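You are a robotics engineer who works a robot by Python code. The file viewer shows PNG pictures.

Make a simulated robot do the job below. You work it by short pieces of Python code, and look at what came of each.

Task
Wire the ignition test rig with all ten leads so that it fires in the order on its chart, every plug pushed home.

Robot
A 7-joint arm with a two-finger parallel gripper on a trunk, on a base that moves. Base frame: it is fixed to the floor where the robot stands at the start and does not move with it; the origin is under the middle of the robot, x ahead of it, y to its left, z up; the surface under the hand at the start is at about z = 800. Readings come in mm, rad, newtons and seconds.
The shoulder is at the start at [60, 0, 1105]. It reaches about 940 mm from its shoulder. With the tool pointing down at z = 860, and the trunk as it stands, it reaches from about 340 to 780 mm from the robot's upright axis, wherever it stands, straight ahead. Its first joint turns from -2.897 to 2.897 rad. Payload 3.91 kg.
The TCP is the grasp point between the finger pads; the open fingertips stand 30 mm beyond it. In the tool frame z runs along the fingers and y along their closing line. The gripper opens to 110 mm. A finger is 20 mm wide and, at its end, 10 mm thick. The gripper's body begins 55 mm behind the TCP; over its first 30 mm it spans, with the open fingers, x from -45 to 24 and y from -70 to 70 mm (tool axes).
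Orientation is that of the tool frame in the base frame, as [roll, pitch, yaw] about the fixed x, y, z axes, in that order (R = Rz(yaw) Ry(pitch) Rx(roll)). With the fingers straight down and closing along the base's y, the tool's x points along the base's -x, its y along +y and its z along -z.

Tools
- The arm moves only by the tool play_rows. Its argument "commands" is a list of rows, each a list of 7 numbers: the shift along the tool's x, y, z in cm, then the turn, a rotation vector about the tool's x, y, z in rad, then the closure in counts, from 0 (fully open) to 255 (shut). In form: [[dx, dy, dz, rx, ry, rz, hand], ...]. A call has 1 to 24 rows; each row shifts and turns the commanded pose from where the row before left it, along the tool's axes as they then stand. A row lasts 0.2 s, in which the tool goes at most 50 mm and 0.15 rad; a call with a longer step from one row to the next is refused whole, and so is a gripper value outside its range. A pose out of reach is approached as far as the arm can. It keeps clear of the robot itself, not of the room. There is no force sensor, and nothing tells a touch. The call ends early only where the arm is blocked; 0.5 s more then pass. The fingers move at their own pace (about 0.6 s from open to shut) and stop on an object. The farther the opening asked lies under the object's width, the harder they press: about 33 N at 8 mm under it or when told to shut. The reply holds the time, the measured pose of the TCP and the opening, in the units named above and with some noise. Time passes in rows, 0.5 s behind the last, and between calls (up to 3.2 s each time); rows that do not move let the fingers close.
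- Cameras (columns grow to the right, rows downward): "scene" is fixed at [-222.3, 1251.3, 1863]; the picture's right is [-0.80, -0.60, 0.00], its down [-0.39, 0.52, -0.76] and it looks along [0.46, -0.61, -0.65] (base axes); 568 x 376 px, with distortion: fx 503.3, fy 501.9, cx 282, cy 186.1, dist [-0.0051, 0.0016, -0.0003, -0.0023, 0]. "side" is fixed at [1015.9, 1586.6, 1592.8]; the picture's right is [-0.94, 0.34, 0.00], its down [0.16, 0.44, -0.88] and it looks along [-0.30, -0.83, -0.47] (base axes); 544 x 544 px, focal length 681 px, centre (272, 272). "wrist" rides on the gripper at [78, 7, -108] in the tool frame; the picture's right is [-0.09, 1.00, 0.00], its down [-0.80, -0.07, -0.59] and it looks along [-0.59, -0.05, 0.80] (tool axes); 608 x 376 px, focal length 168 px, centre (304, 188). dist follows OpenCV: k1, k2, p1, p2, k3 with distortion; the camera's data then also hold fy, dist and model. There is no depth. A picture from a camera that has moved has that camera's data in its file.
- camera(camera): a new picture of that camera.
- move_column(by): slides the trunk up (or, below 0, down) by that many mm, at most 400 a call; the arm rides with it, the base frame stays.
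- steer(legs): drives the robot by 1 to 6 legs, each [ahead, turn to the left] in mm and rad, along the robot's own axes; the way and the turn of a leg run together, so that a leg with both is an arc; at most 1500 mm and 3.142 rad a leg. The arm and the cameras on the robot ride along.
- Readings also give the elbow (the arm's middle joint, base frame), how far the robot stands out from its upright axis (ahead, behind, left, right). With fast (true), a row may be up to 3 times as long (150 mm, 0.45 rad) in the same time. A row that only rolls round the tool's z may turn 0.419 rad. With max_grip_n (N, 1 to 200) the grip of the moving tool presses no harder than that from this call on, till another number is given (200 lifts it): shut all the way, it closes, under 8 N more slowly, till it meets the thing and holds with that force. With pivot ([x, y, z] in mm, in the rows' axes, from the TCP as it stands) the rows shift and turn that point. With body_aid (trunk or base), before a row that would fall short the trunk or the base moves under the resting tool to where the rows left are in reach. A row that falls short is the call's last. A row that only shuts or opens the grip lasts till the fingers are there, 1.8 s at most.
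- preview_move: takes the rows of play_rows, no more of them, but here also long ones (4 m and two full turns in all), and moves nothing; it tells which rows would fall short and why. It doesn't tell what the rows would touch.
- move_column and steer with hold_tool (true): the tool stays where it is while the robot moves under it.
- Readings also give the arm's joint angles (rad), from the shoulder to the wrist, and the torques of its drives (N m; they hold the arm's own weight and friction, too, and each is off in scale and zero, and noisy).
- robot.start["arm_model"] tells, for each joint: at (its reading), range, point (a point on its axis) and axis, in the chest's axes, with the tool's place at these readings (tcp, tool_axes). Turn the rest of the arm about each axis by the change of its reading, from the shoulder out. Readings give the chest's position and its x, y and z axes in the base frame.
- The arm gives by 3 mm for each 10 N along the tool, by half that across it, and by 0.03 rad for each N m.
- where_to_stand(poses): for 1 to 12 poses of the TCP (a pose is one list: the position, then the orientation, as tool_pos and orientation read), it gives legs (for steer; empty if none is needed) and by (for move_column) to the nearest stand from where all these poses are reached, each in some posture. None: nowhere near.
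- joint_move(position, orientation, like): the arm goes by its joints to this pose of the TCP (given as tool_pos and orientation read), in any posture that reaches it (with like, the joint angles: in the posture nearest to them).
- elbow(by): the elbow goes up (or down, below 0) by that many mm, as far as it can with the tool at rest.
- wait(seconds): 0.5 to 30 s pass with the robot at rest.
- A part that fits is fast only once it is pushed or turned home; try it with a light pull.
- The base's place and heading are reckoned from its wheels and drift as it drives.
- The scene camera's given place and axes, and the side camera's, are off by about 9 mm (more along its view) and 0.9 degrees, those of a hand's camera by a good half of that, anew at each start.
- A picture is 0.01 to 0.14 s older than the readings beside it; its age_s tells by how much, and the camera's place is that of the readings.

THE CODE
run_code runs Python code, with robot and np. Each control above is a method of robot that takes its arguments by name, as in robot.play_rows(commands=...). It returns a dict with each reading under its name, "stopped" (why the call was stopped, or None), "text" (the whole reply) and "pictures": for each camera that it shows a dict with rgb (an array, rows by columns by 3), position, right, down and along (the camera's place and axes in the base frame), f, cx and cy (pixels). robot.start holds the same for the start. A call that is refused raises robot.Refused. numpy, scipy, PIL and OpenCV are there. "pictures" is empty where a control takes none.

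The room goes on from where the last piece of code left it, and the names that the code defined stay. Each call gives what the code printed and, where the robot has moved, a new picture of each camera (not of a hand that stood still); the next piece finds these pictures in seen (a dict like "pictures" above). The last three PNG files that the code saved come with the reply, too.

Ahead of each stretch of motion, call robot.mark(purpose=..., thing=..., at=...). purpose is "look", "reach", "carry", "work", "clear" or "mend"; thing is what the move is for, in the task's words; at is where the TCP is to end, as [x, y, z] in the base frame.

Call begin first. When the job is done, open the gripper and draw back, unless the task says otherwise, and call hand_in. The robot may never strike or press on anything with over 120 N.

Request:
begin()

```text
The code runs in /workdir/runs/start0.
t: 0.0
tool_pos: [378.1, -186.2, 1110.5]
orientation: [3.14, 0.001, 3.14]
width: 109.8
joint angles: [0.37, 0.054, -0.162, 2.121, 0.01, 0.967, -0.538]
joint torques: [0.15, -8.85, 0.72, -7.19, -0.04, 0.01, 0.07]
elbow: [110.7, -27.2, 1482.6]
trunk travel left (down, up): [-550.0, 60.0]
robot x, y, heading: [1.3, 1.8, -0.002]
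stands out: [435.0, 250.0, 258.0, 258.0]
chest position: [-0.5, -1.8, 1104.4]
chest axes: [[1.0, 0.0, 0.0], [0.0, 1.0, 0.0], [0.0, 0.0, 1.0]]
at 0 s; pictures: scene, wrist, side
```

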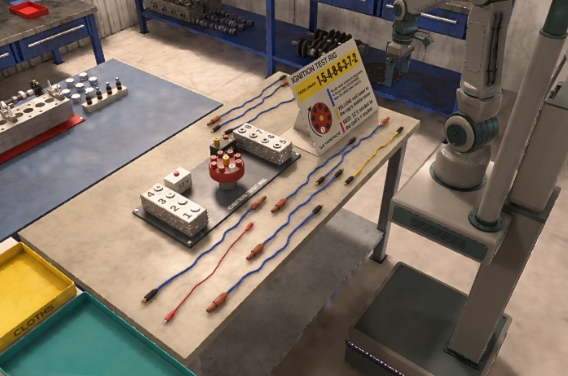

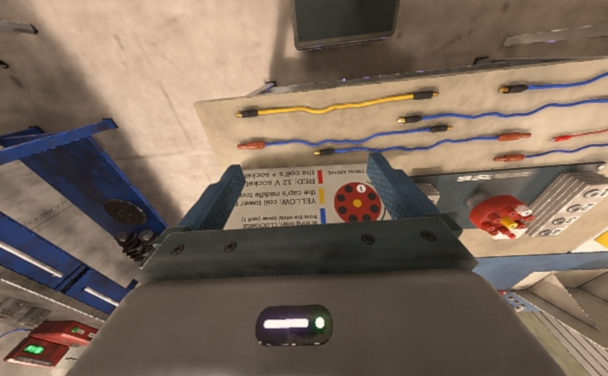

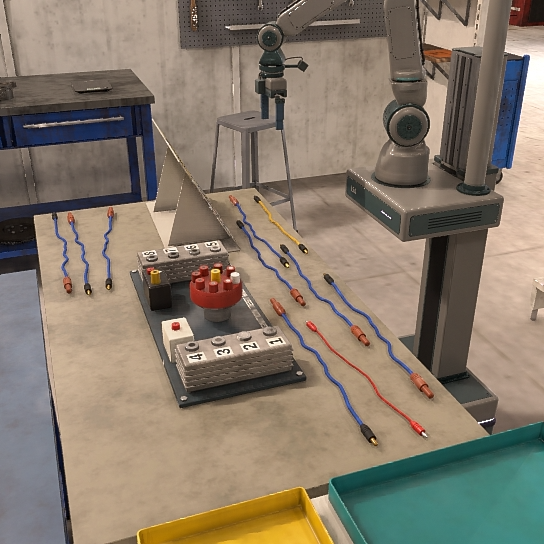

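```python
from PIL import Image
import cv2, json
S=robot.start
print(S.keys())
print(S['text'])
print(S['arm_model'])
for k,p in S['pictures'].items():
    print(k,{a:b for a,b in p.items() if a!='rgb'})
def crop(rgb,box,s,name):
    im=Image.fromarray(rgb).crop(box)
    im=im.resize((int(im.width*s),int(im.height*s)),Image.BICUBIC); im.save(name)
P=S['pictures']
crop(P['scene']['rgb'],(270,25,400,170),7,'a.png')
crop(P['scene']['rgb'],(120,100,320,260),6,'b.png')
crop(P['side']['rgb'],(110,220,330,420),5,'c.png')
```

```text
dict_keys(['stopped', 'text', 't', 'tool_pos', 'orientation', 'width', 'joint angles', 'joint torques', 'elbow', 'trunk travel left (down, up)', 'robot x, y, heading', 'stands out', 'chest position', 'chest axes', 'pictures', 'arm_model'])
t: 0.0
tool_pos: [378.1, -186.2, 1110.5]
orientation: [3.14, 0.001, 3.14]
width: 109.8
joint angles: [0.37, 0.054, -0.162, 2.121, 0.01, 0.967, -0.538]
joint torques: [0.15, -8.85, 0.72, -7.19, -0.04, 0.01, 0.07]
elbow: [110.7, -27.2, 1482.6]
trunk travel left (down, up): [-550.0, 60.0]
robot x, y, heading: [1.3, 1.8, -0.002]
stands out: [435.0, 250.0, 258.0, 258.0]
chest position: [-0.5, -1.8, 1104.4]
chest axes: [[1.0, 0.0, 0.0], [0.0, 1.0, 0.0], [0.0, 0.0, 1.0]]
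{'at': [0.36931, 0.05445, -0.16197, 2.12092, 0.01082, 0.96691, -0.53739], 'range': [[-2.86234, 2.86234], [-1.46608, 2.05949], [-2.56563, 2.56563], [0.03491, 2.56563], [-2.86234, 2.86234], [-2.00713, 2.00713], [-3.00197, 3.00197]], 'point': [[60.0, 0.0, -159.9], [60.0, 0.0, 0.1], [65.8, -2.3, 113.9], [111.8, -26.6, 377.5], [209.7, -84.5, 345.0], [378.0, -184.7, 209.8], [378.0, -184.7, 139.8]], 'axis': [[0.0, 0.0, -1.0], [0.361, 0.9326, 0.0], [0.0508, -0.0197, 0.9985], [0.5065, 0.8622, -0.0088], [0.7072, -0.4212, -0.5678], [0.5118, 0.8591, 0.0001], [0.0001, 0.0001, -1.0]], 'slides': [False, False, False, False, False, False, False], 'tcp': [378.0, -184.7, 4.8], 'tool_axes': [[-1.0, 0.0, -0.0001], [0.0, 1.0, 0.0001], [0.0001, 0.0001, -1.0]]}
scene {'position': array([-222.3, 1251.3, 1863. ]), 'right': array([-0.799 , -0.6013,  0.    ]), 'down': array([-0.388 ,  0.5156, -0.764 ]), 'along': array([ 0.4594, -0.6104, -0.6453]), 'f': 503.3, 'cx': 282.0, 'cy': 186.1, 'fy': 501.9, 'dist': array([-0.0051,  0.0016, -0.0003, -0.0023,  0.    ]), 'model': 'radial', 'age_s': 0.131}
wrist {'position': array([ 300.5, -177.6, 1218.4]), 'right': array([ 8.850e-02,  9.961e-01, -3.000e-04]), 'down': array([ 0.8008, -0.0709,  0.5948]), 'along': array([ 0.5925, -0.0529, -0.8039]), 'f': 168.1, 'cx': 304.0, 'cy': 188.0, 'age_s': 0.104}
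side {'position': array([1015.9, 1586.6, 1592.8]), 'right': array([-0.9416,  0.3367,  0.    ]), 'down': array([ 0.1581,  0.4422, -0.8829]), 'along': array([-0.2972, -0.8313, -0.4696]), 'f': 680.6, 'cx': 272.0, 'cy': 272.0, 'age_s': 0.138}
at 0 s; pictures: a.png, b.png, c.png
```

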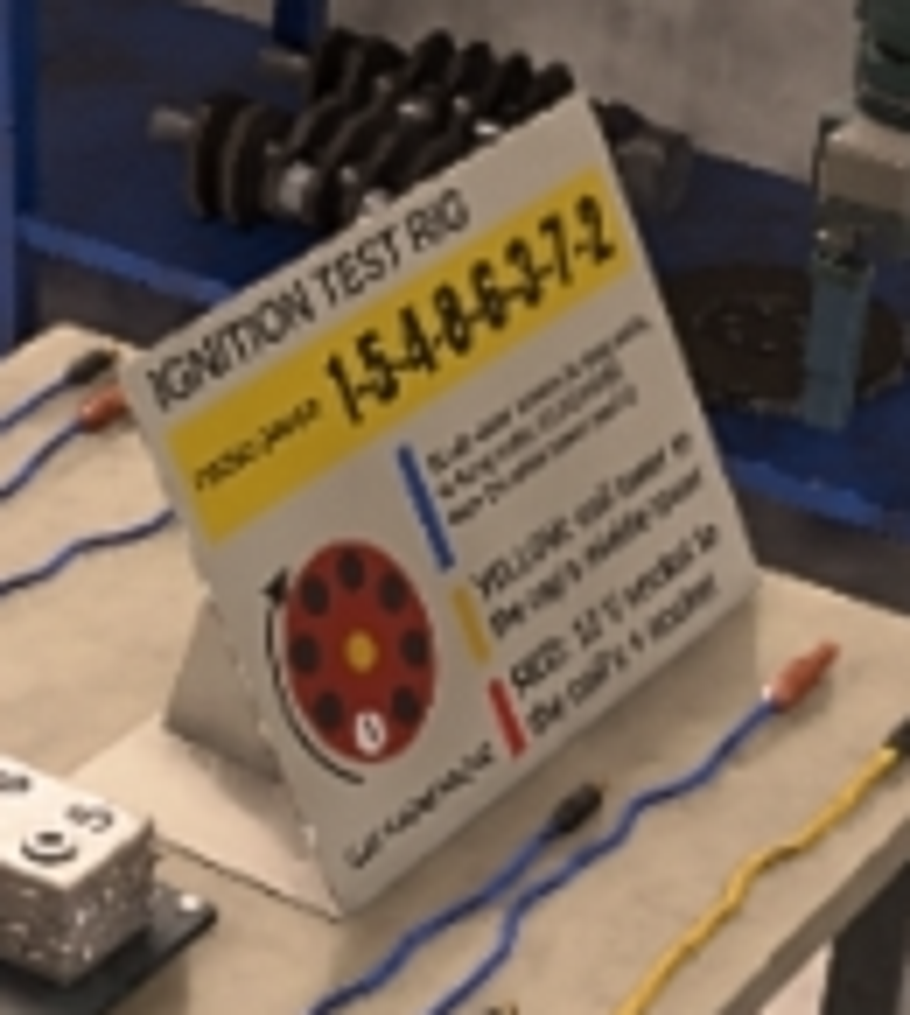

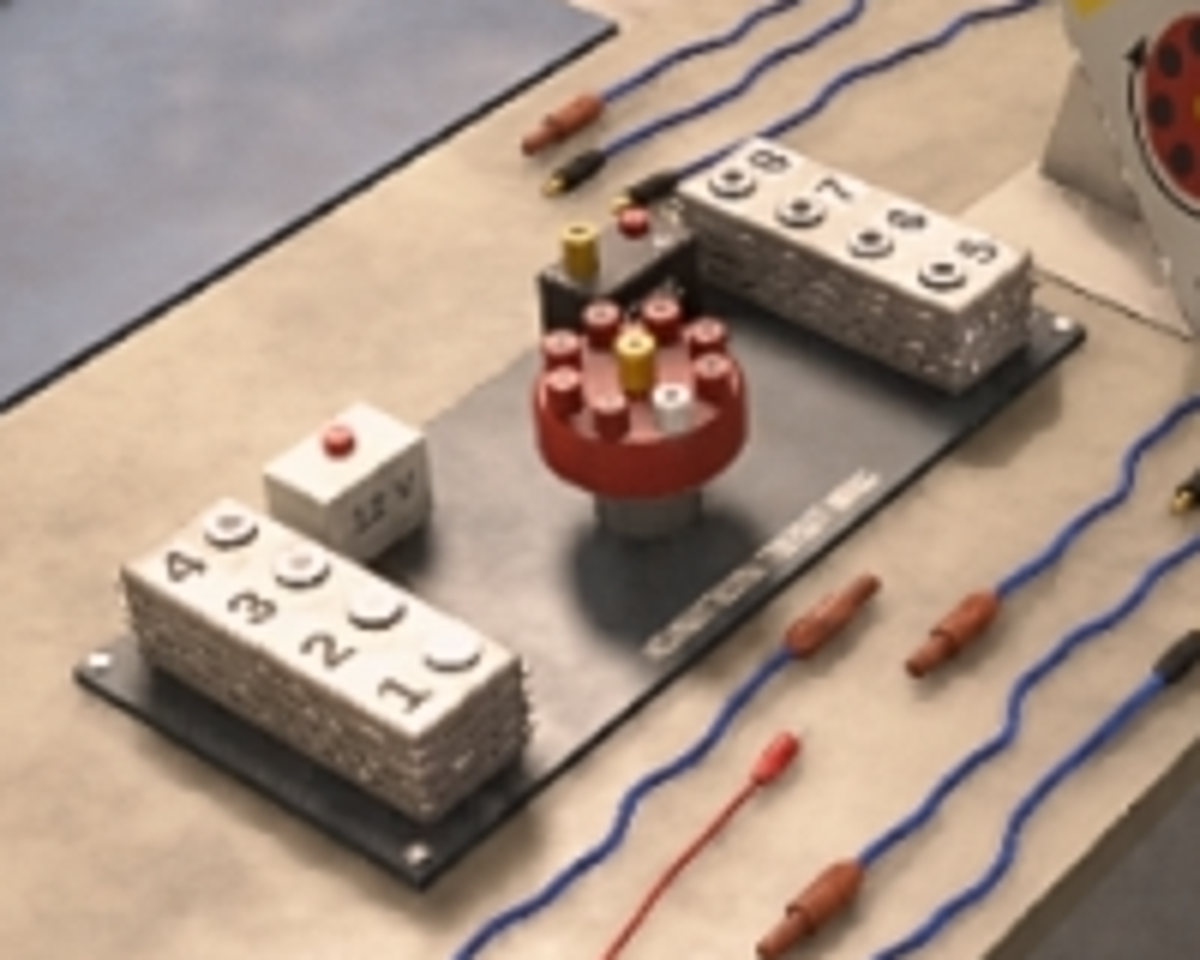

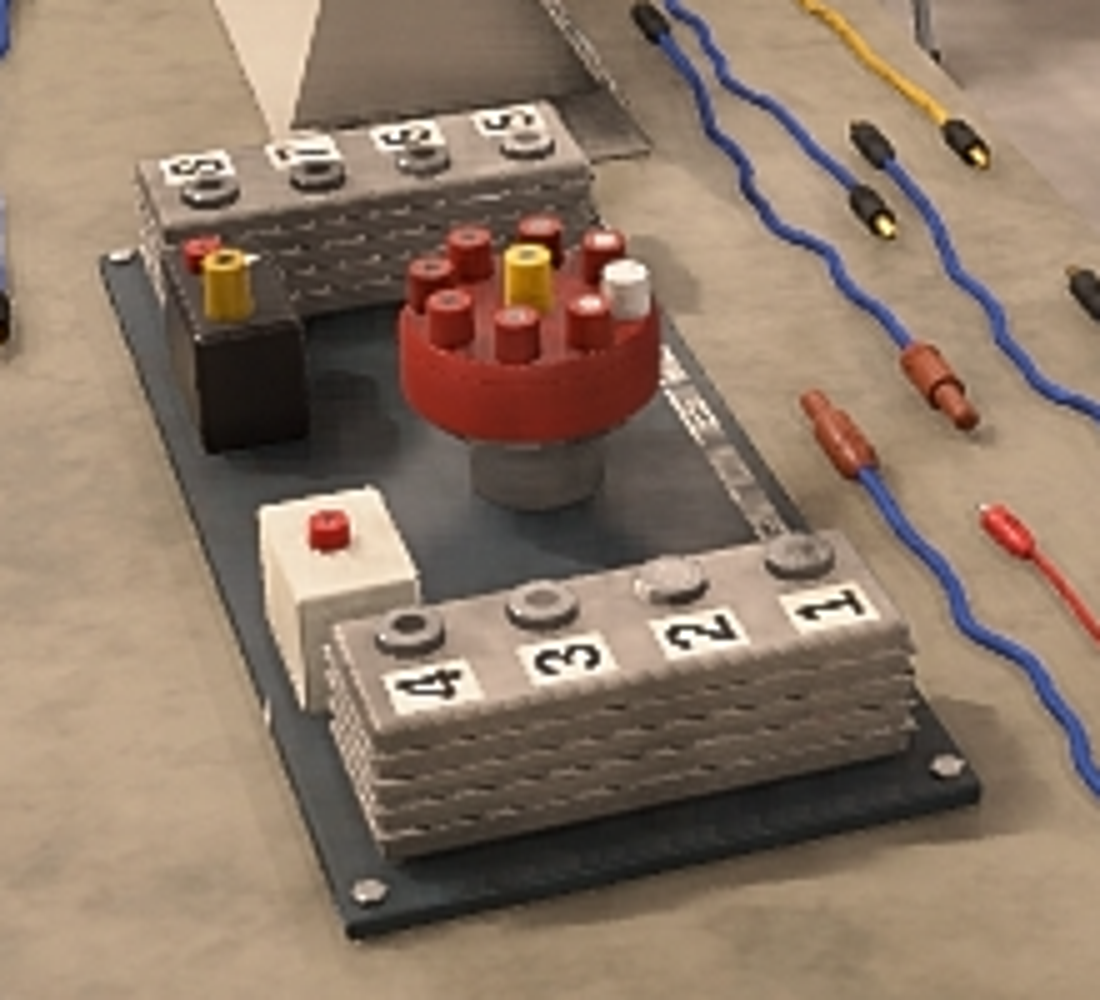

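```python
def grab(cam,n=6):
    ps=[robot.camera(camera=cam)['pictures'][cam] for i in range(n)]
    p=dict(ps[-1]); p['rgb']=np.clip(np.mean([q['rgb'].astype(float) for q in ps],0)+.5,0,255).astype(np.uint8)
    for k in ['position','right','down','along']:
        p[k]=np.mean([q[k] for q in ps],0)
    return p
r=robot.camera(camera='wrist'); print(r['text'], r.keys())
sc0=grab('scene',8); sd0=grab('side',8); w0=grab('wrist',8)
print(robot.camera(camera='wrist')['text'])
def crop(rgb,box,s,name,rot=0):
    im=Image.fromarray(rgb).crop(box)
    im=im.resize((int(im.width*s),int(im.height*s)),Image.LANCZOS)
    if rot: im=im.rotate(rot,expand=True)
    im.save(name)
crop(sc0['rgb'],(280,35,390,160),9,'a.png')
crop(w0['rgb'],(220,140,440,240),6,'b.png',180)
crop(w0['rgb'],(200,60,608,260),3.5,'c.png')
```

```text
taken dict_keys(['stopped', 'text', 'taken', 'pictures'])
taken
at 0 s; pictures: a.png, b.png, c.png
```

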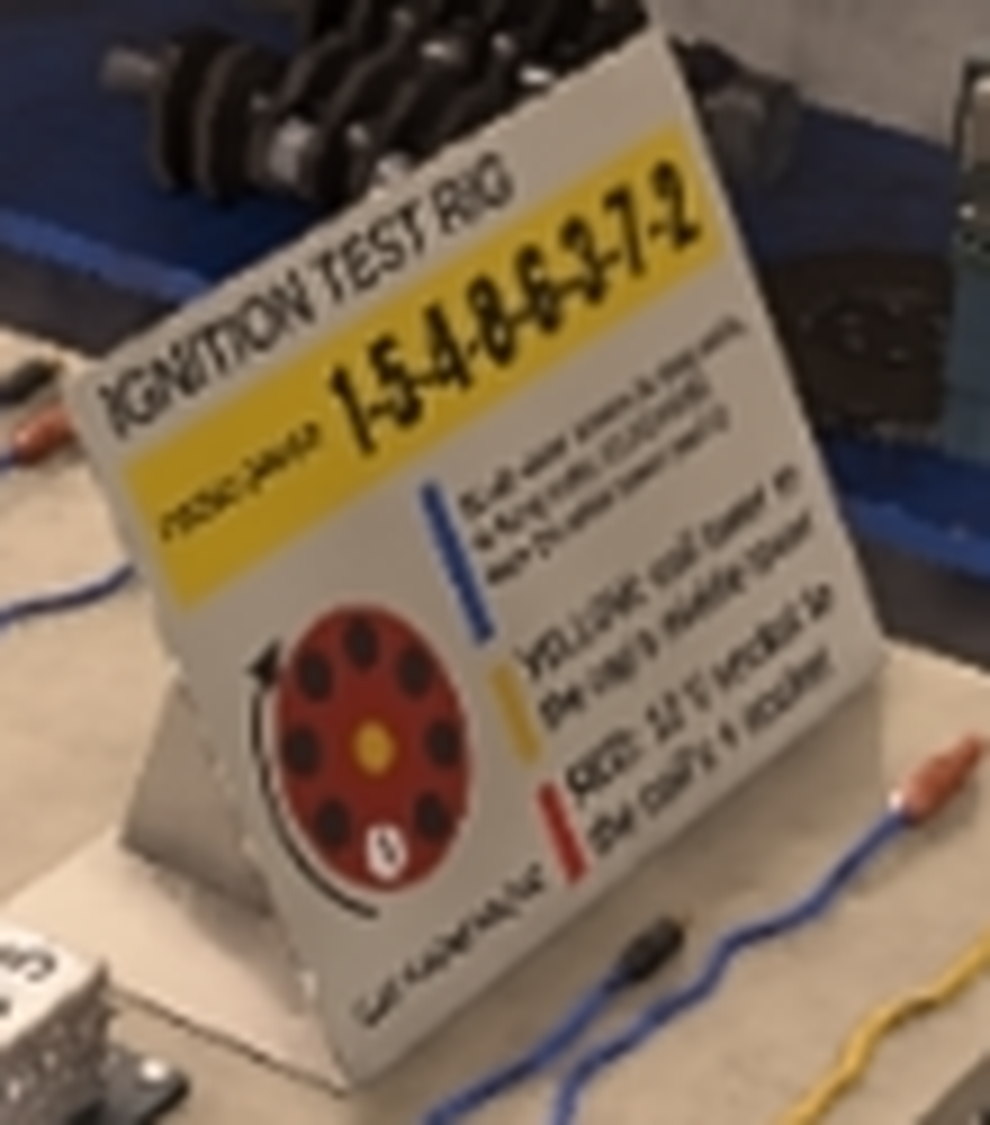

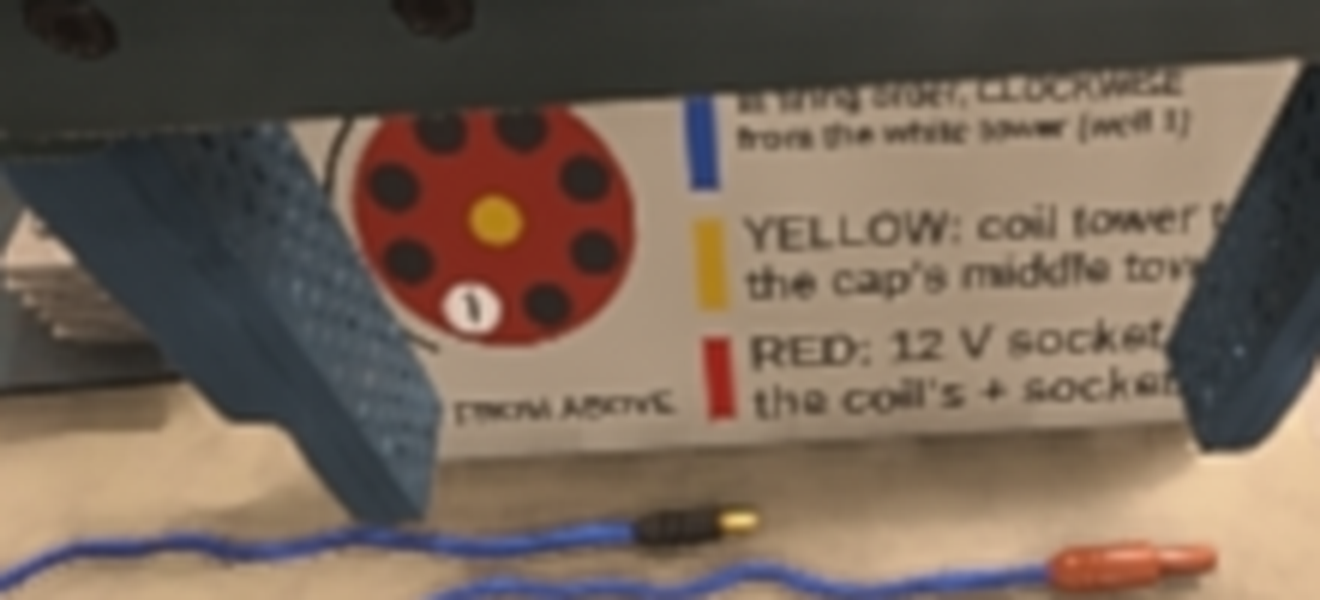

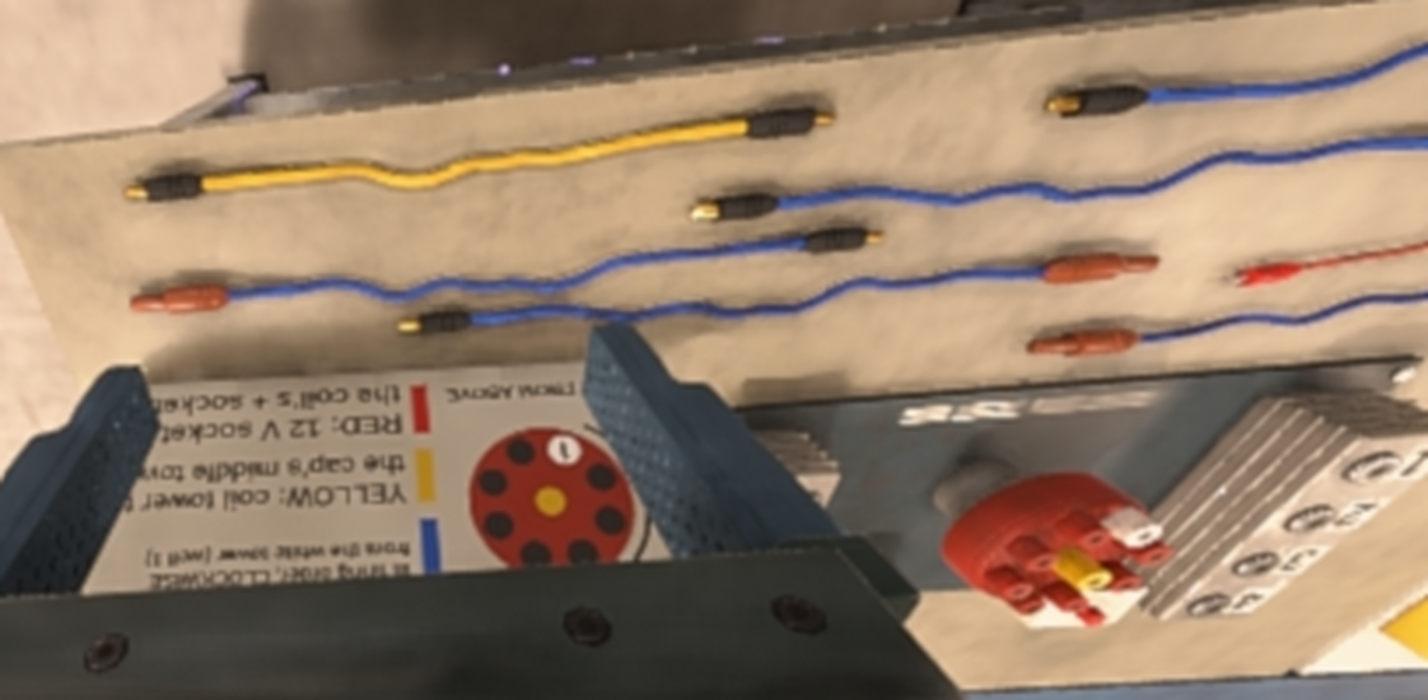

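```python
from PIL import ImageDraw
from scipy.spatial.transform import Rotation as Rot
from scipy.optimize import least_squares
np.set_printoptions(precision=2,suppress=True,linewidth=160)
def camR(p):
    M=np.array([p['right'],p['down'],p['along']],float)
    u,s,vt=np.linalg.svd(M); return u@vt
def proj(p,X):
    X=np.atleast_2d(np.array(X,float)); q=(X-p['position'])@camR(p).T
    x=q[:,0]/q[:,2]; y=q[:,1]/q[:,2]
    if 'dist' in p:
        k1,k2,p1,p2,k3=p['dist']; r2=x*x+y*y; c=1+k1*r2+k2*r2**2+k3*r2**3
        x,y=x*c+2*p1*x*y+p2*(r2+2*x*x), y*c+p1*(r2+2*y*y)+2*p2*x*y
    return np.stack([p['f']*x+p['cx'],p.get('fy',p['f'])*y+p['cy']],1)
def ray(p,uv):
    x=(uv[0]-p['cx'])/p['f']; y=(uv[1]-p['cy'])/p.get('fy',p['f'])
    if 'dist' in p:
        x0,y0=x,y; k1,k2,p1,p2,k3=p['dist']
        for i in range(8):
            r2=x*x+y*y; c=1+k1*r2+k2*r2**2+k3*r2**3
            x,y=(x0-2*p1*x*y-p2*(r2+2*x*x))/c,(y0-p1*(r2+2*y*y)-2*p2*x*y)/c
    d=np.array([x,y,1.])@camR(p); return d/np.linalg.norm(d)
def onz(p,uv,z):
    d=ray(p,uv); return p['position']+d*(z-p['position'][2])/d[2]
def tri(obs):
    A=np.zeros((3,3)); b=np.zeros(3)
    for p,uv in obs:
        d=ray(p,uv); M=np.eye(3)-np.outer(d,d); A+=M; b+=M@p['position']
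    X=np.linalg.solve(A,b); return X,[np.round(proj(p,X)[0]-uv,1) for p,uv in obs]
# continuous pixel coords: pixel i spans i..i+1
def zoom(p,box,s,name=None,step=10,pts=None,lines=None,gain=1.0):
    rgb=p['rgb'] if isinstance(p,dict) else p
    box=[int(round(b)) for b in box]
    if gain!=1: rgb=(255*(rgb/255.)**(1/gain)).astype(np.uint8)
    im=Image.fromarray(rgb).crop(box); im=im.resize((int(im.width*s),int(im.height*s)),Image.BICUBIC)
    d=ImageDraw.Draw(im)
    if step:
        for x in range((box[0]//step+1)*step,box[2],step):
            X=(x-box[0])*s; d.line([X,0,X,8],fill=(0,255,0)); d.text((X+2,8),str(x),fill=(0,255,0))
        for y in range((box[1]//step+1)*step,box[3],step):
            Y=(y-box[1])*s; d.line([0,Y,8,Y],fill=(0,255,0)); d.text((10,Y-5),str(y),fill=(0,255,0))
    if pts is not None:
        for u,v in pts:
            X=(u-box[0])*s; Y=(v-box[1])*s
            d.line([X-4,Y,X+4,Y],fill=(0,255,255)); d.line([X,Y-4,X,Y+4],fill=(0,255,255))
    if lines is not None:
        for L in lines:
            d.line([((u-box[0])*s,(v-box[1])*s) for u,v in L],fill=(0,255,0))
    if name: im.save(name)
    return im
zoom(sc0,(130,115,310,255),7,'a.png')
zoom(sd0,(120,235,320,415),6,'b.png')
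zoom(w0,(450,150,608,260),8,'c.png')
```

```text
at 0 s; pictures: a.png, b.png, c.png
```

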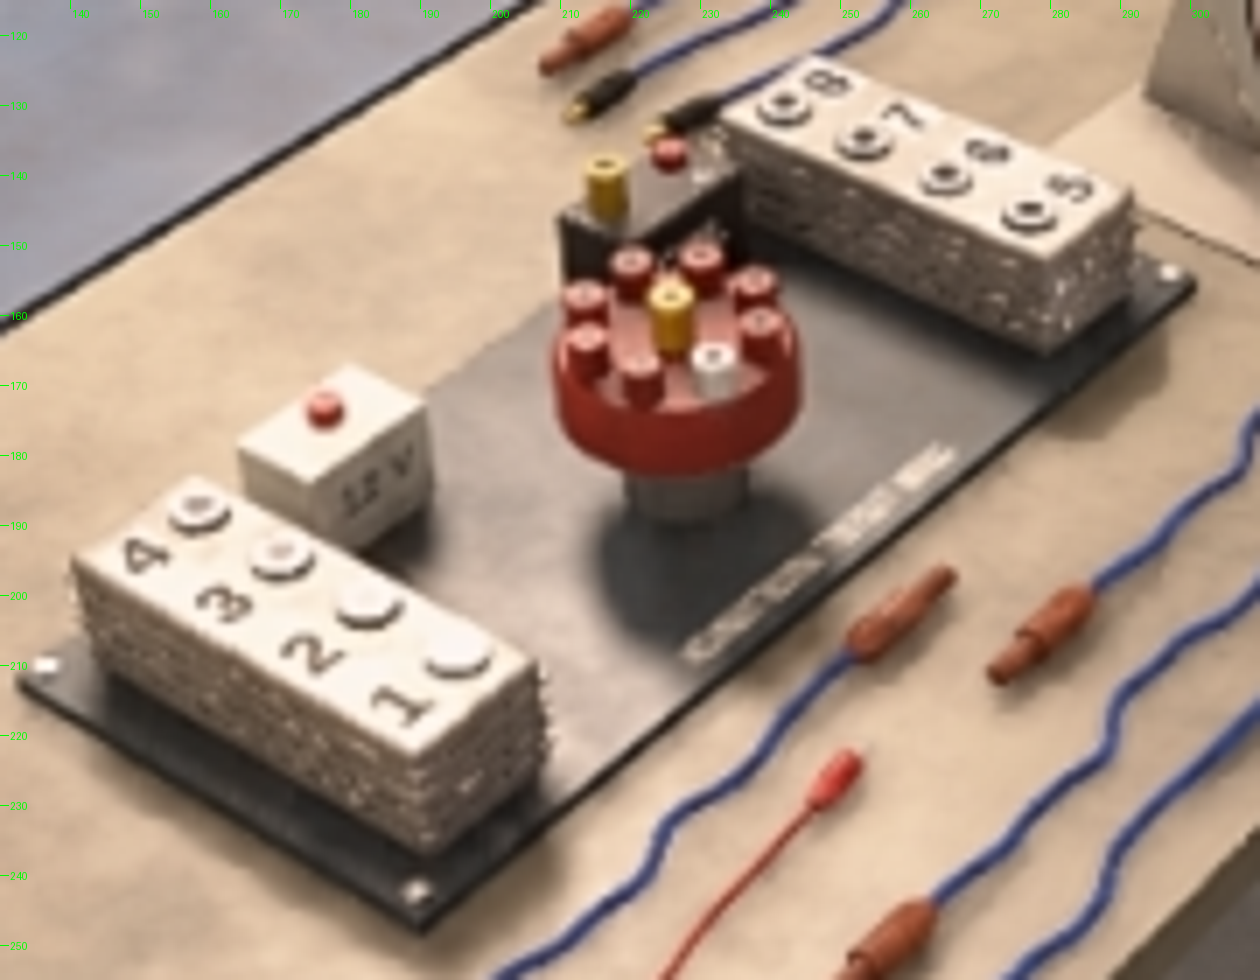

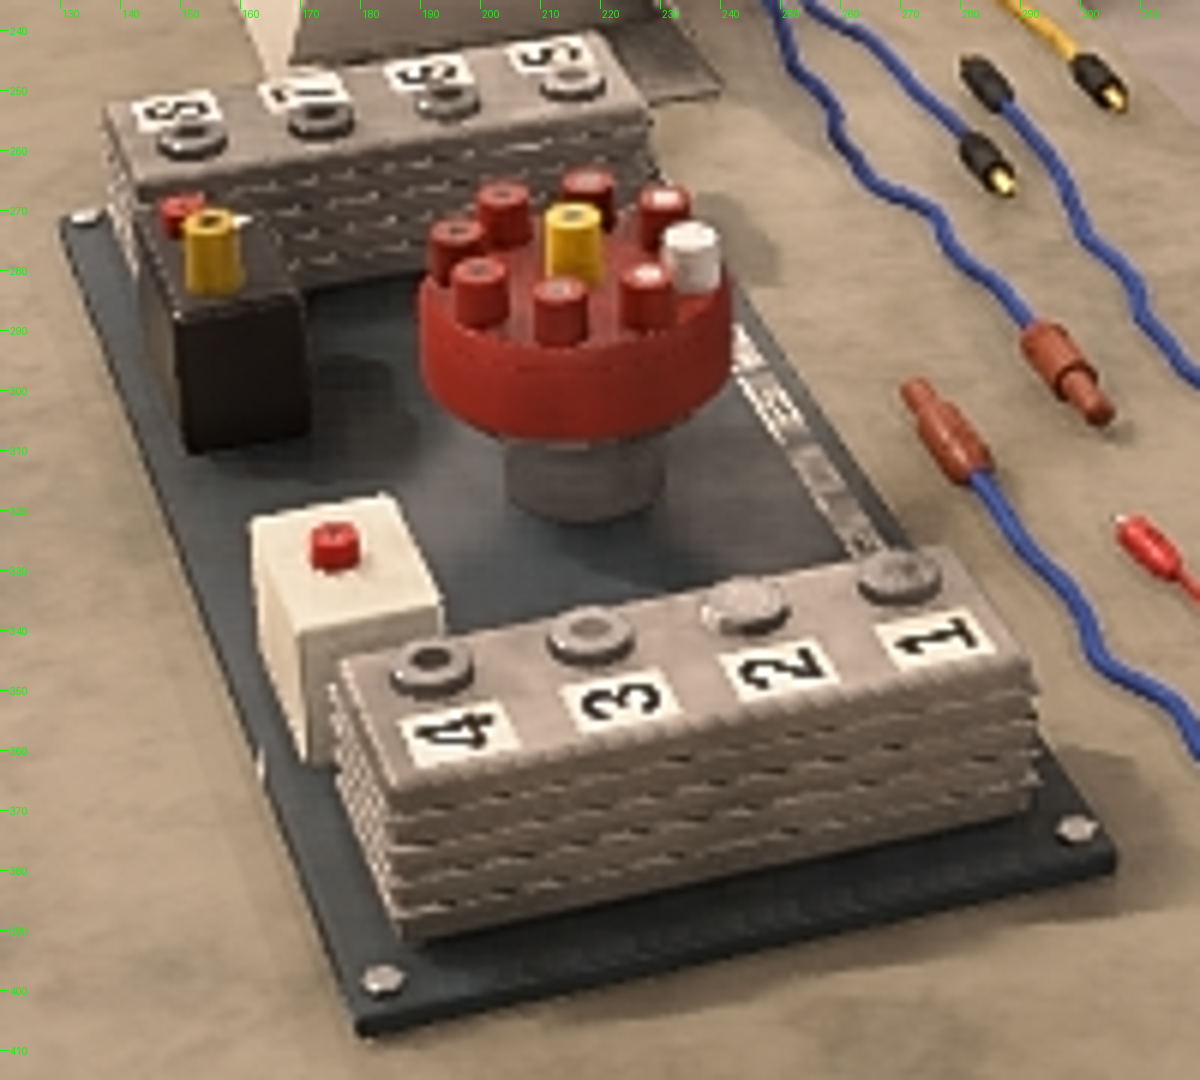

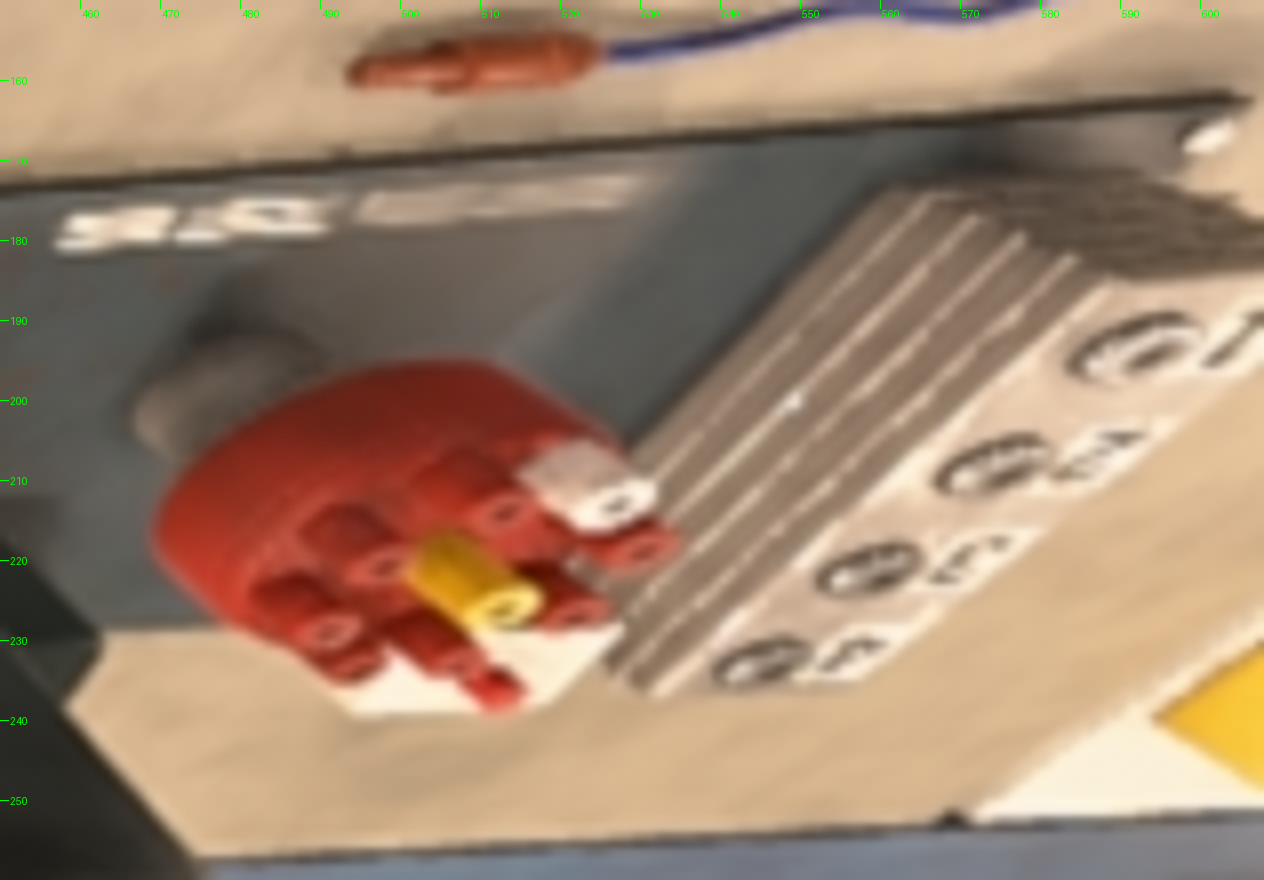

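```python
zoom(sc0,(130,185,330,335),6,'a.png')
zoom(sc0,(200,65,410,220),6,'b.png')
zoom(sd0,(220,185,450,460),4,'c.png')
```

```text
at 0 s; pictures: a.png, b.png, c.png
```

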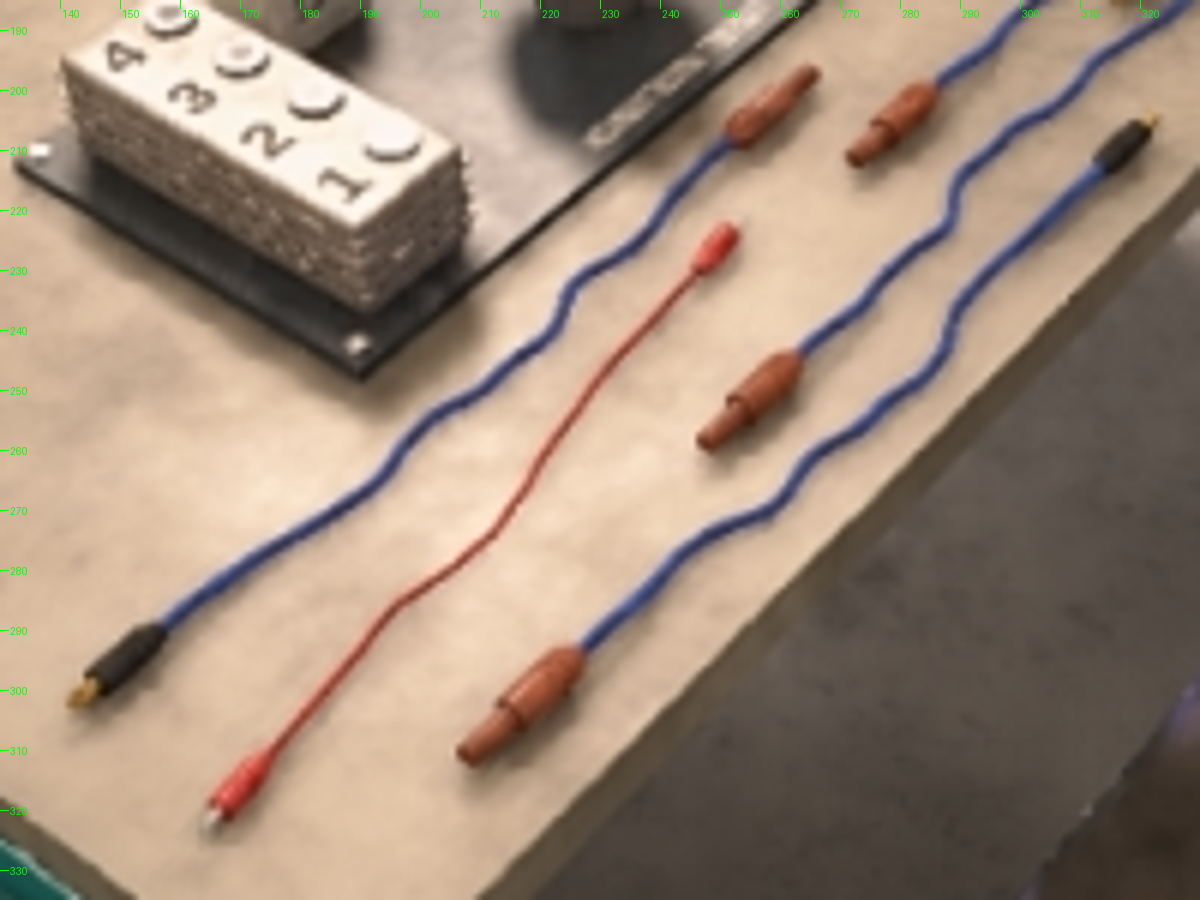

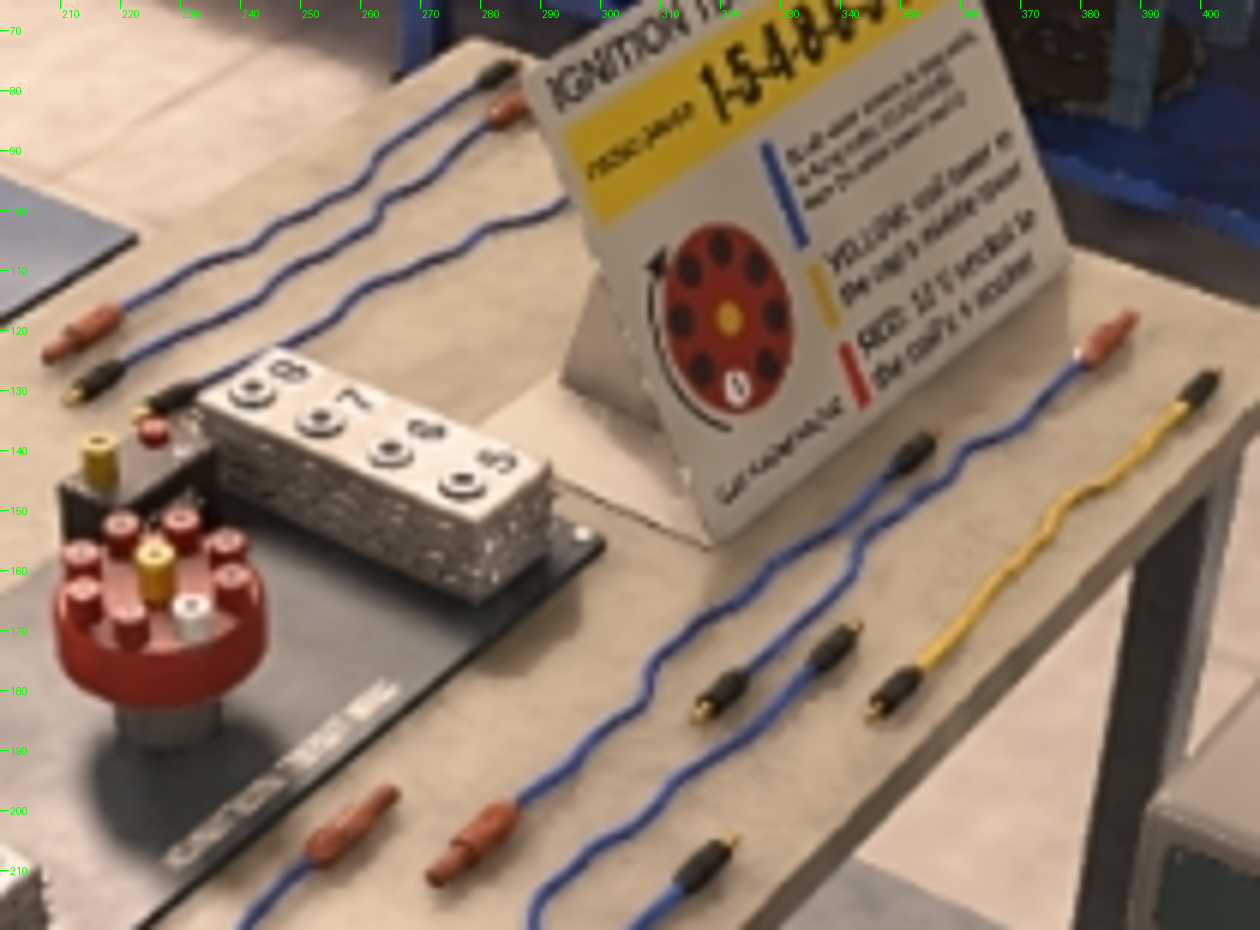

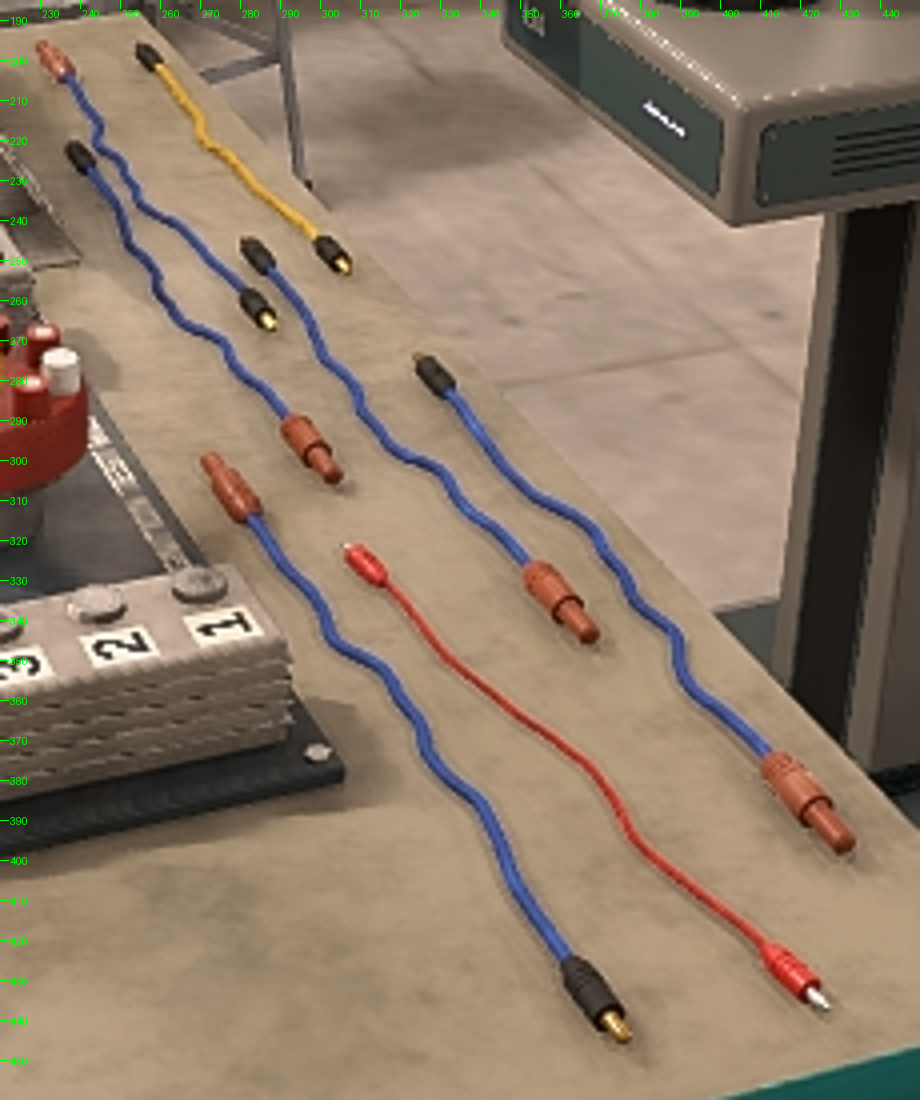

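```python
zoom(sd0,(25,110,260,305),5,'a.png')
zoom(w0,(225,80,425,170),7,'b.png')
zoom(w0,(408,65,608,170),7,'c.png')
```

```text
at 0 s; pictures: a.png, b.png, c.png
```

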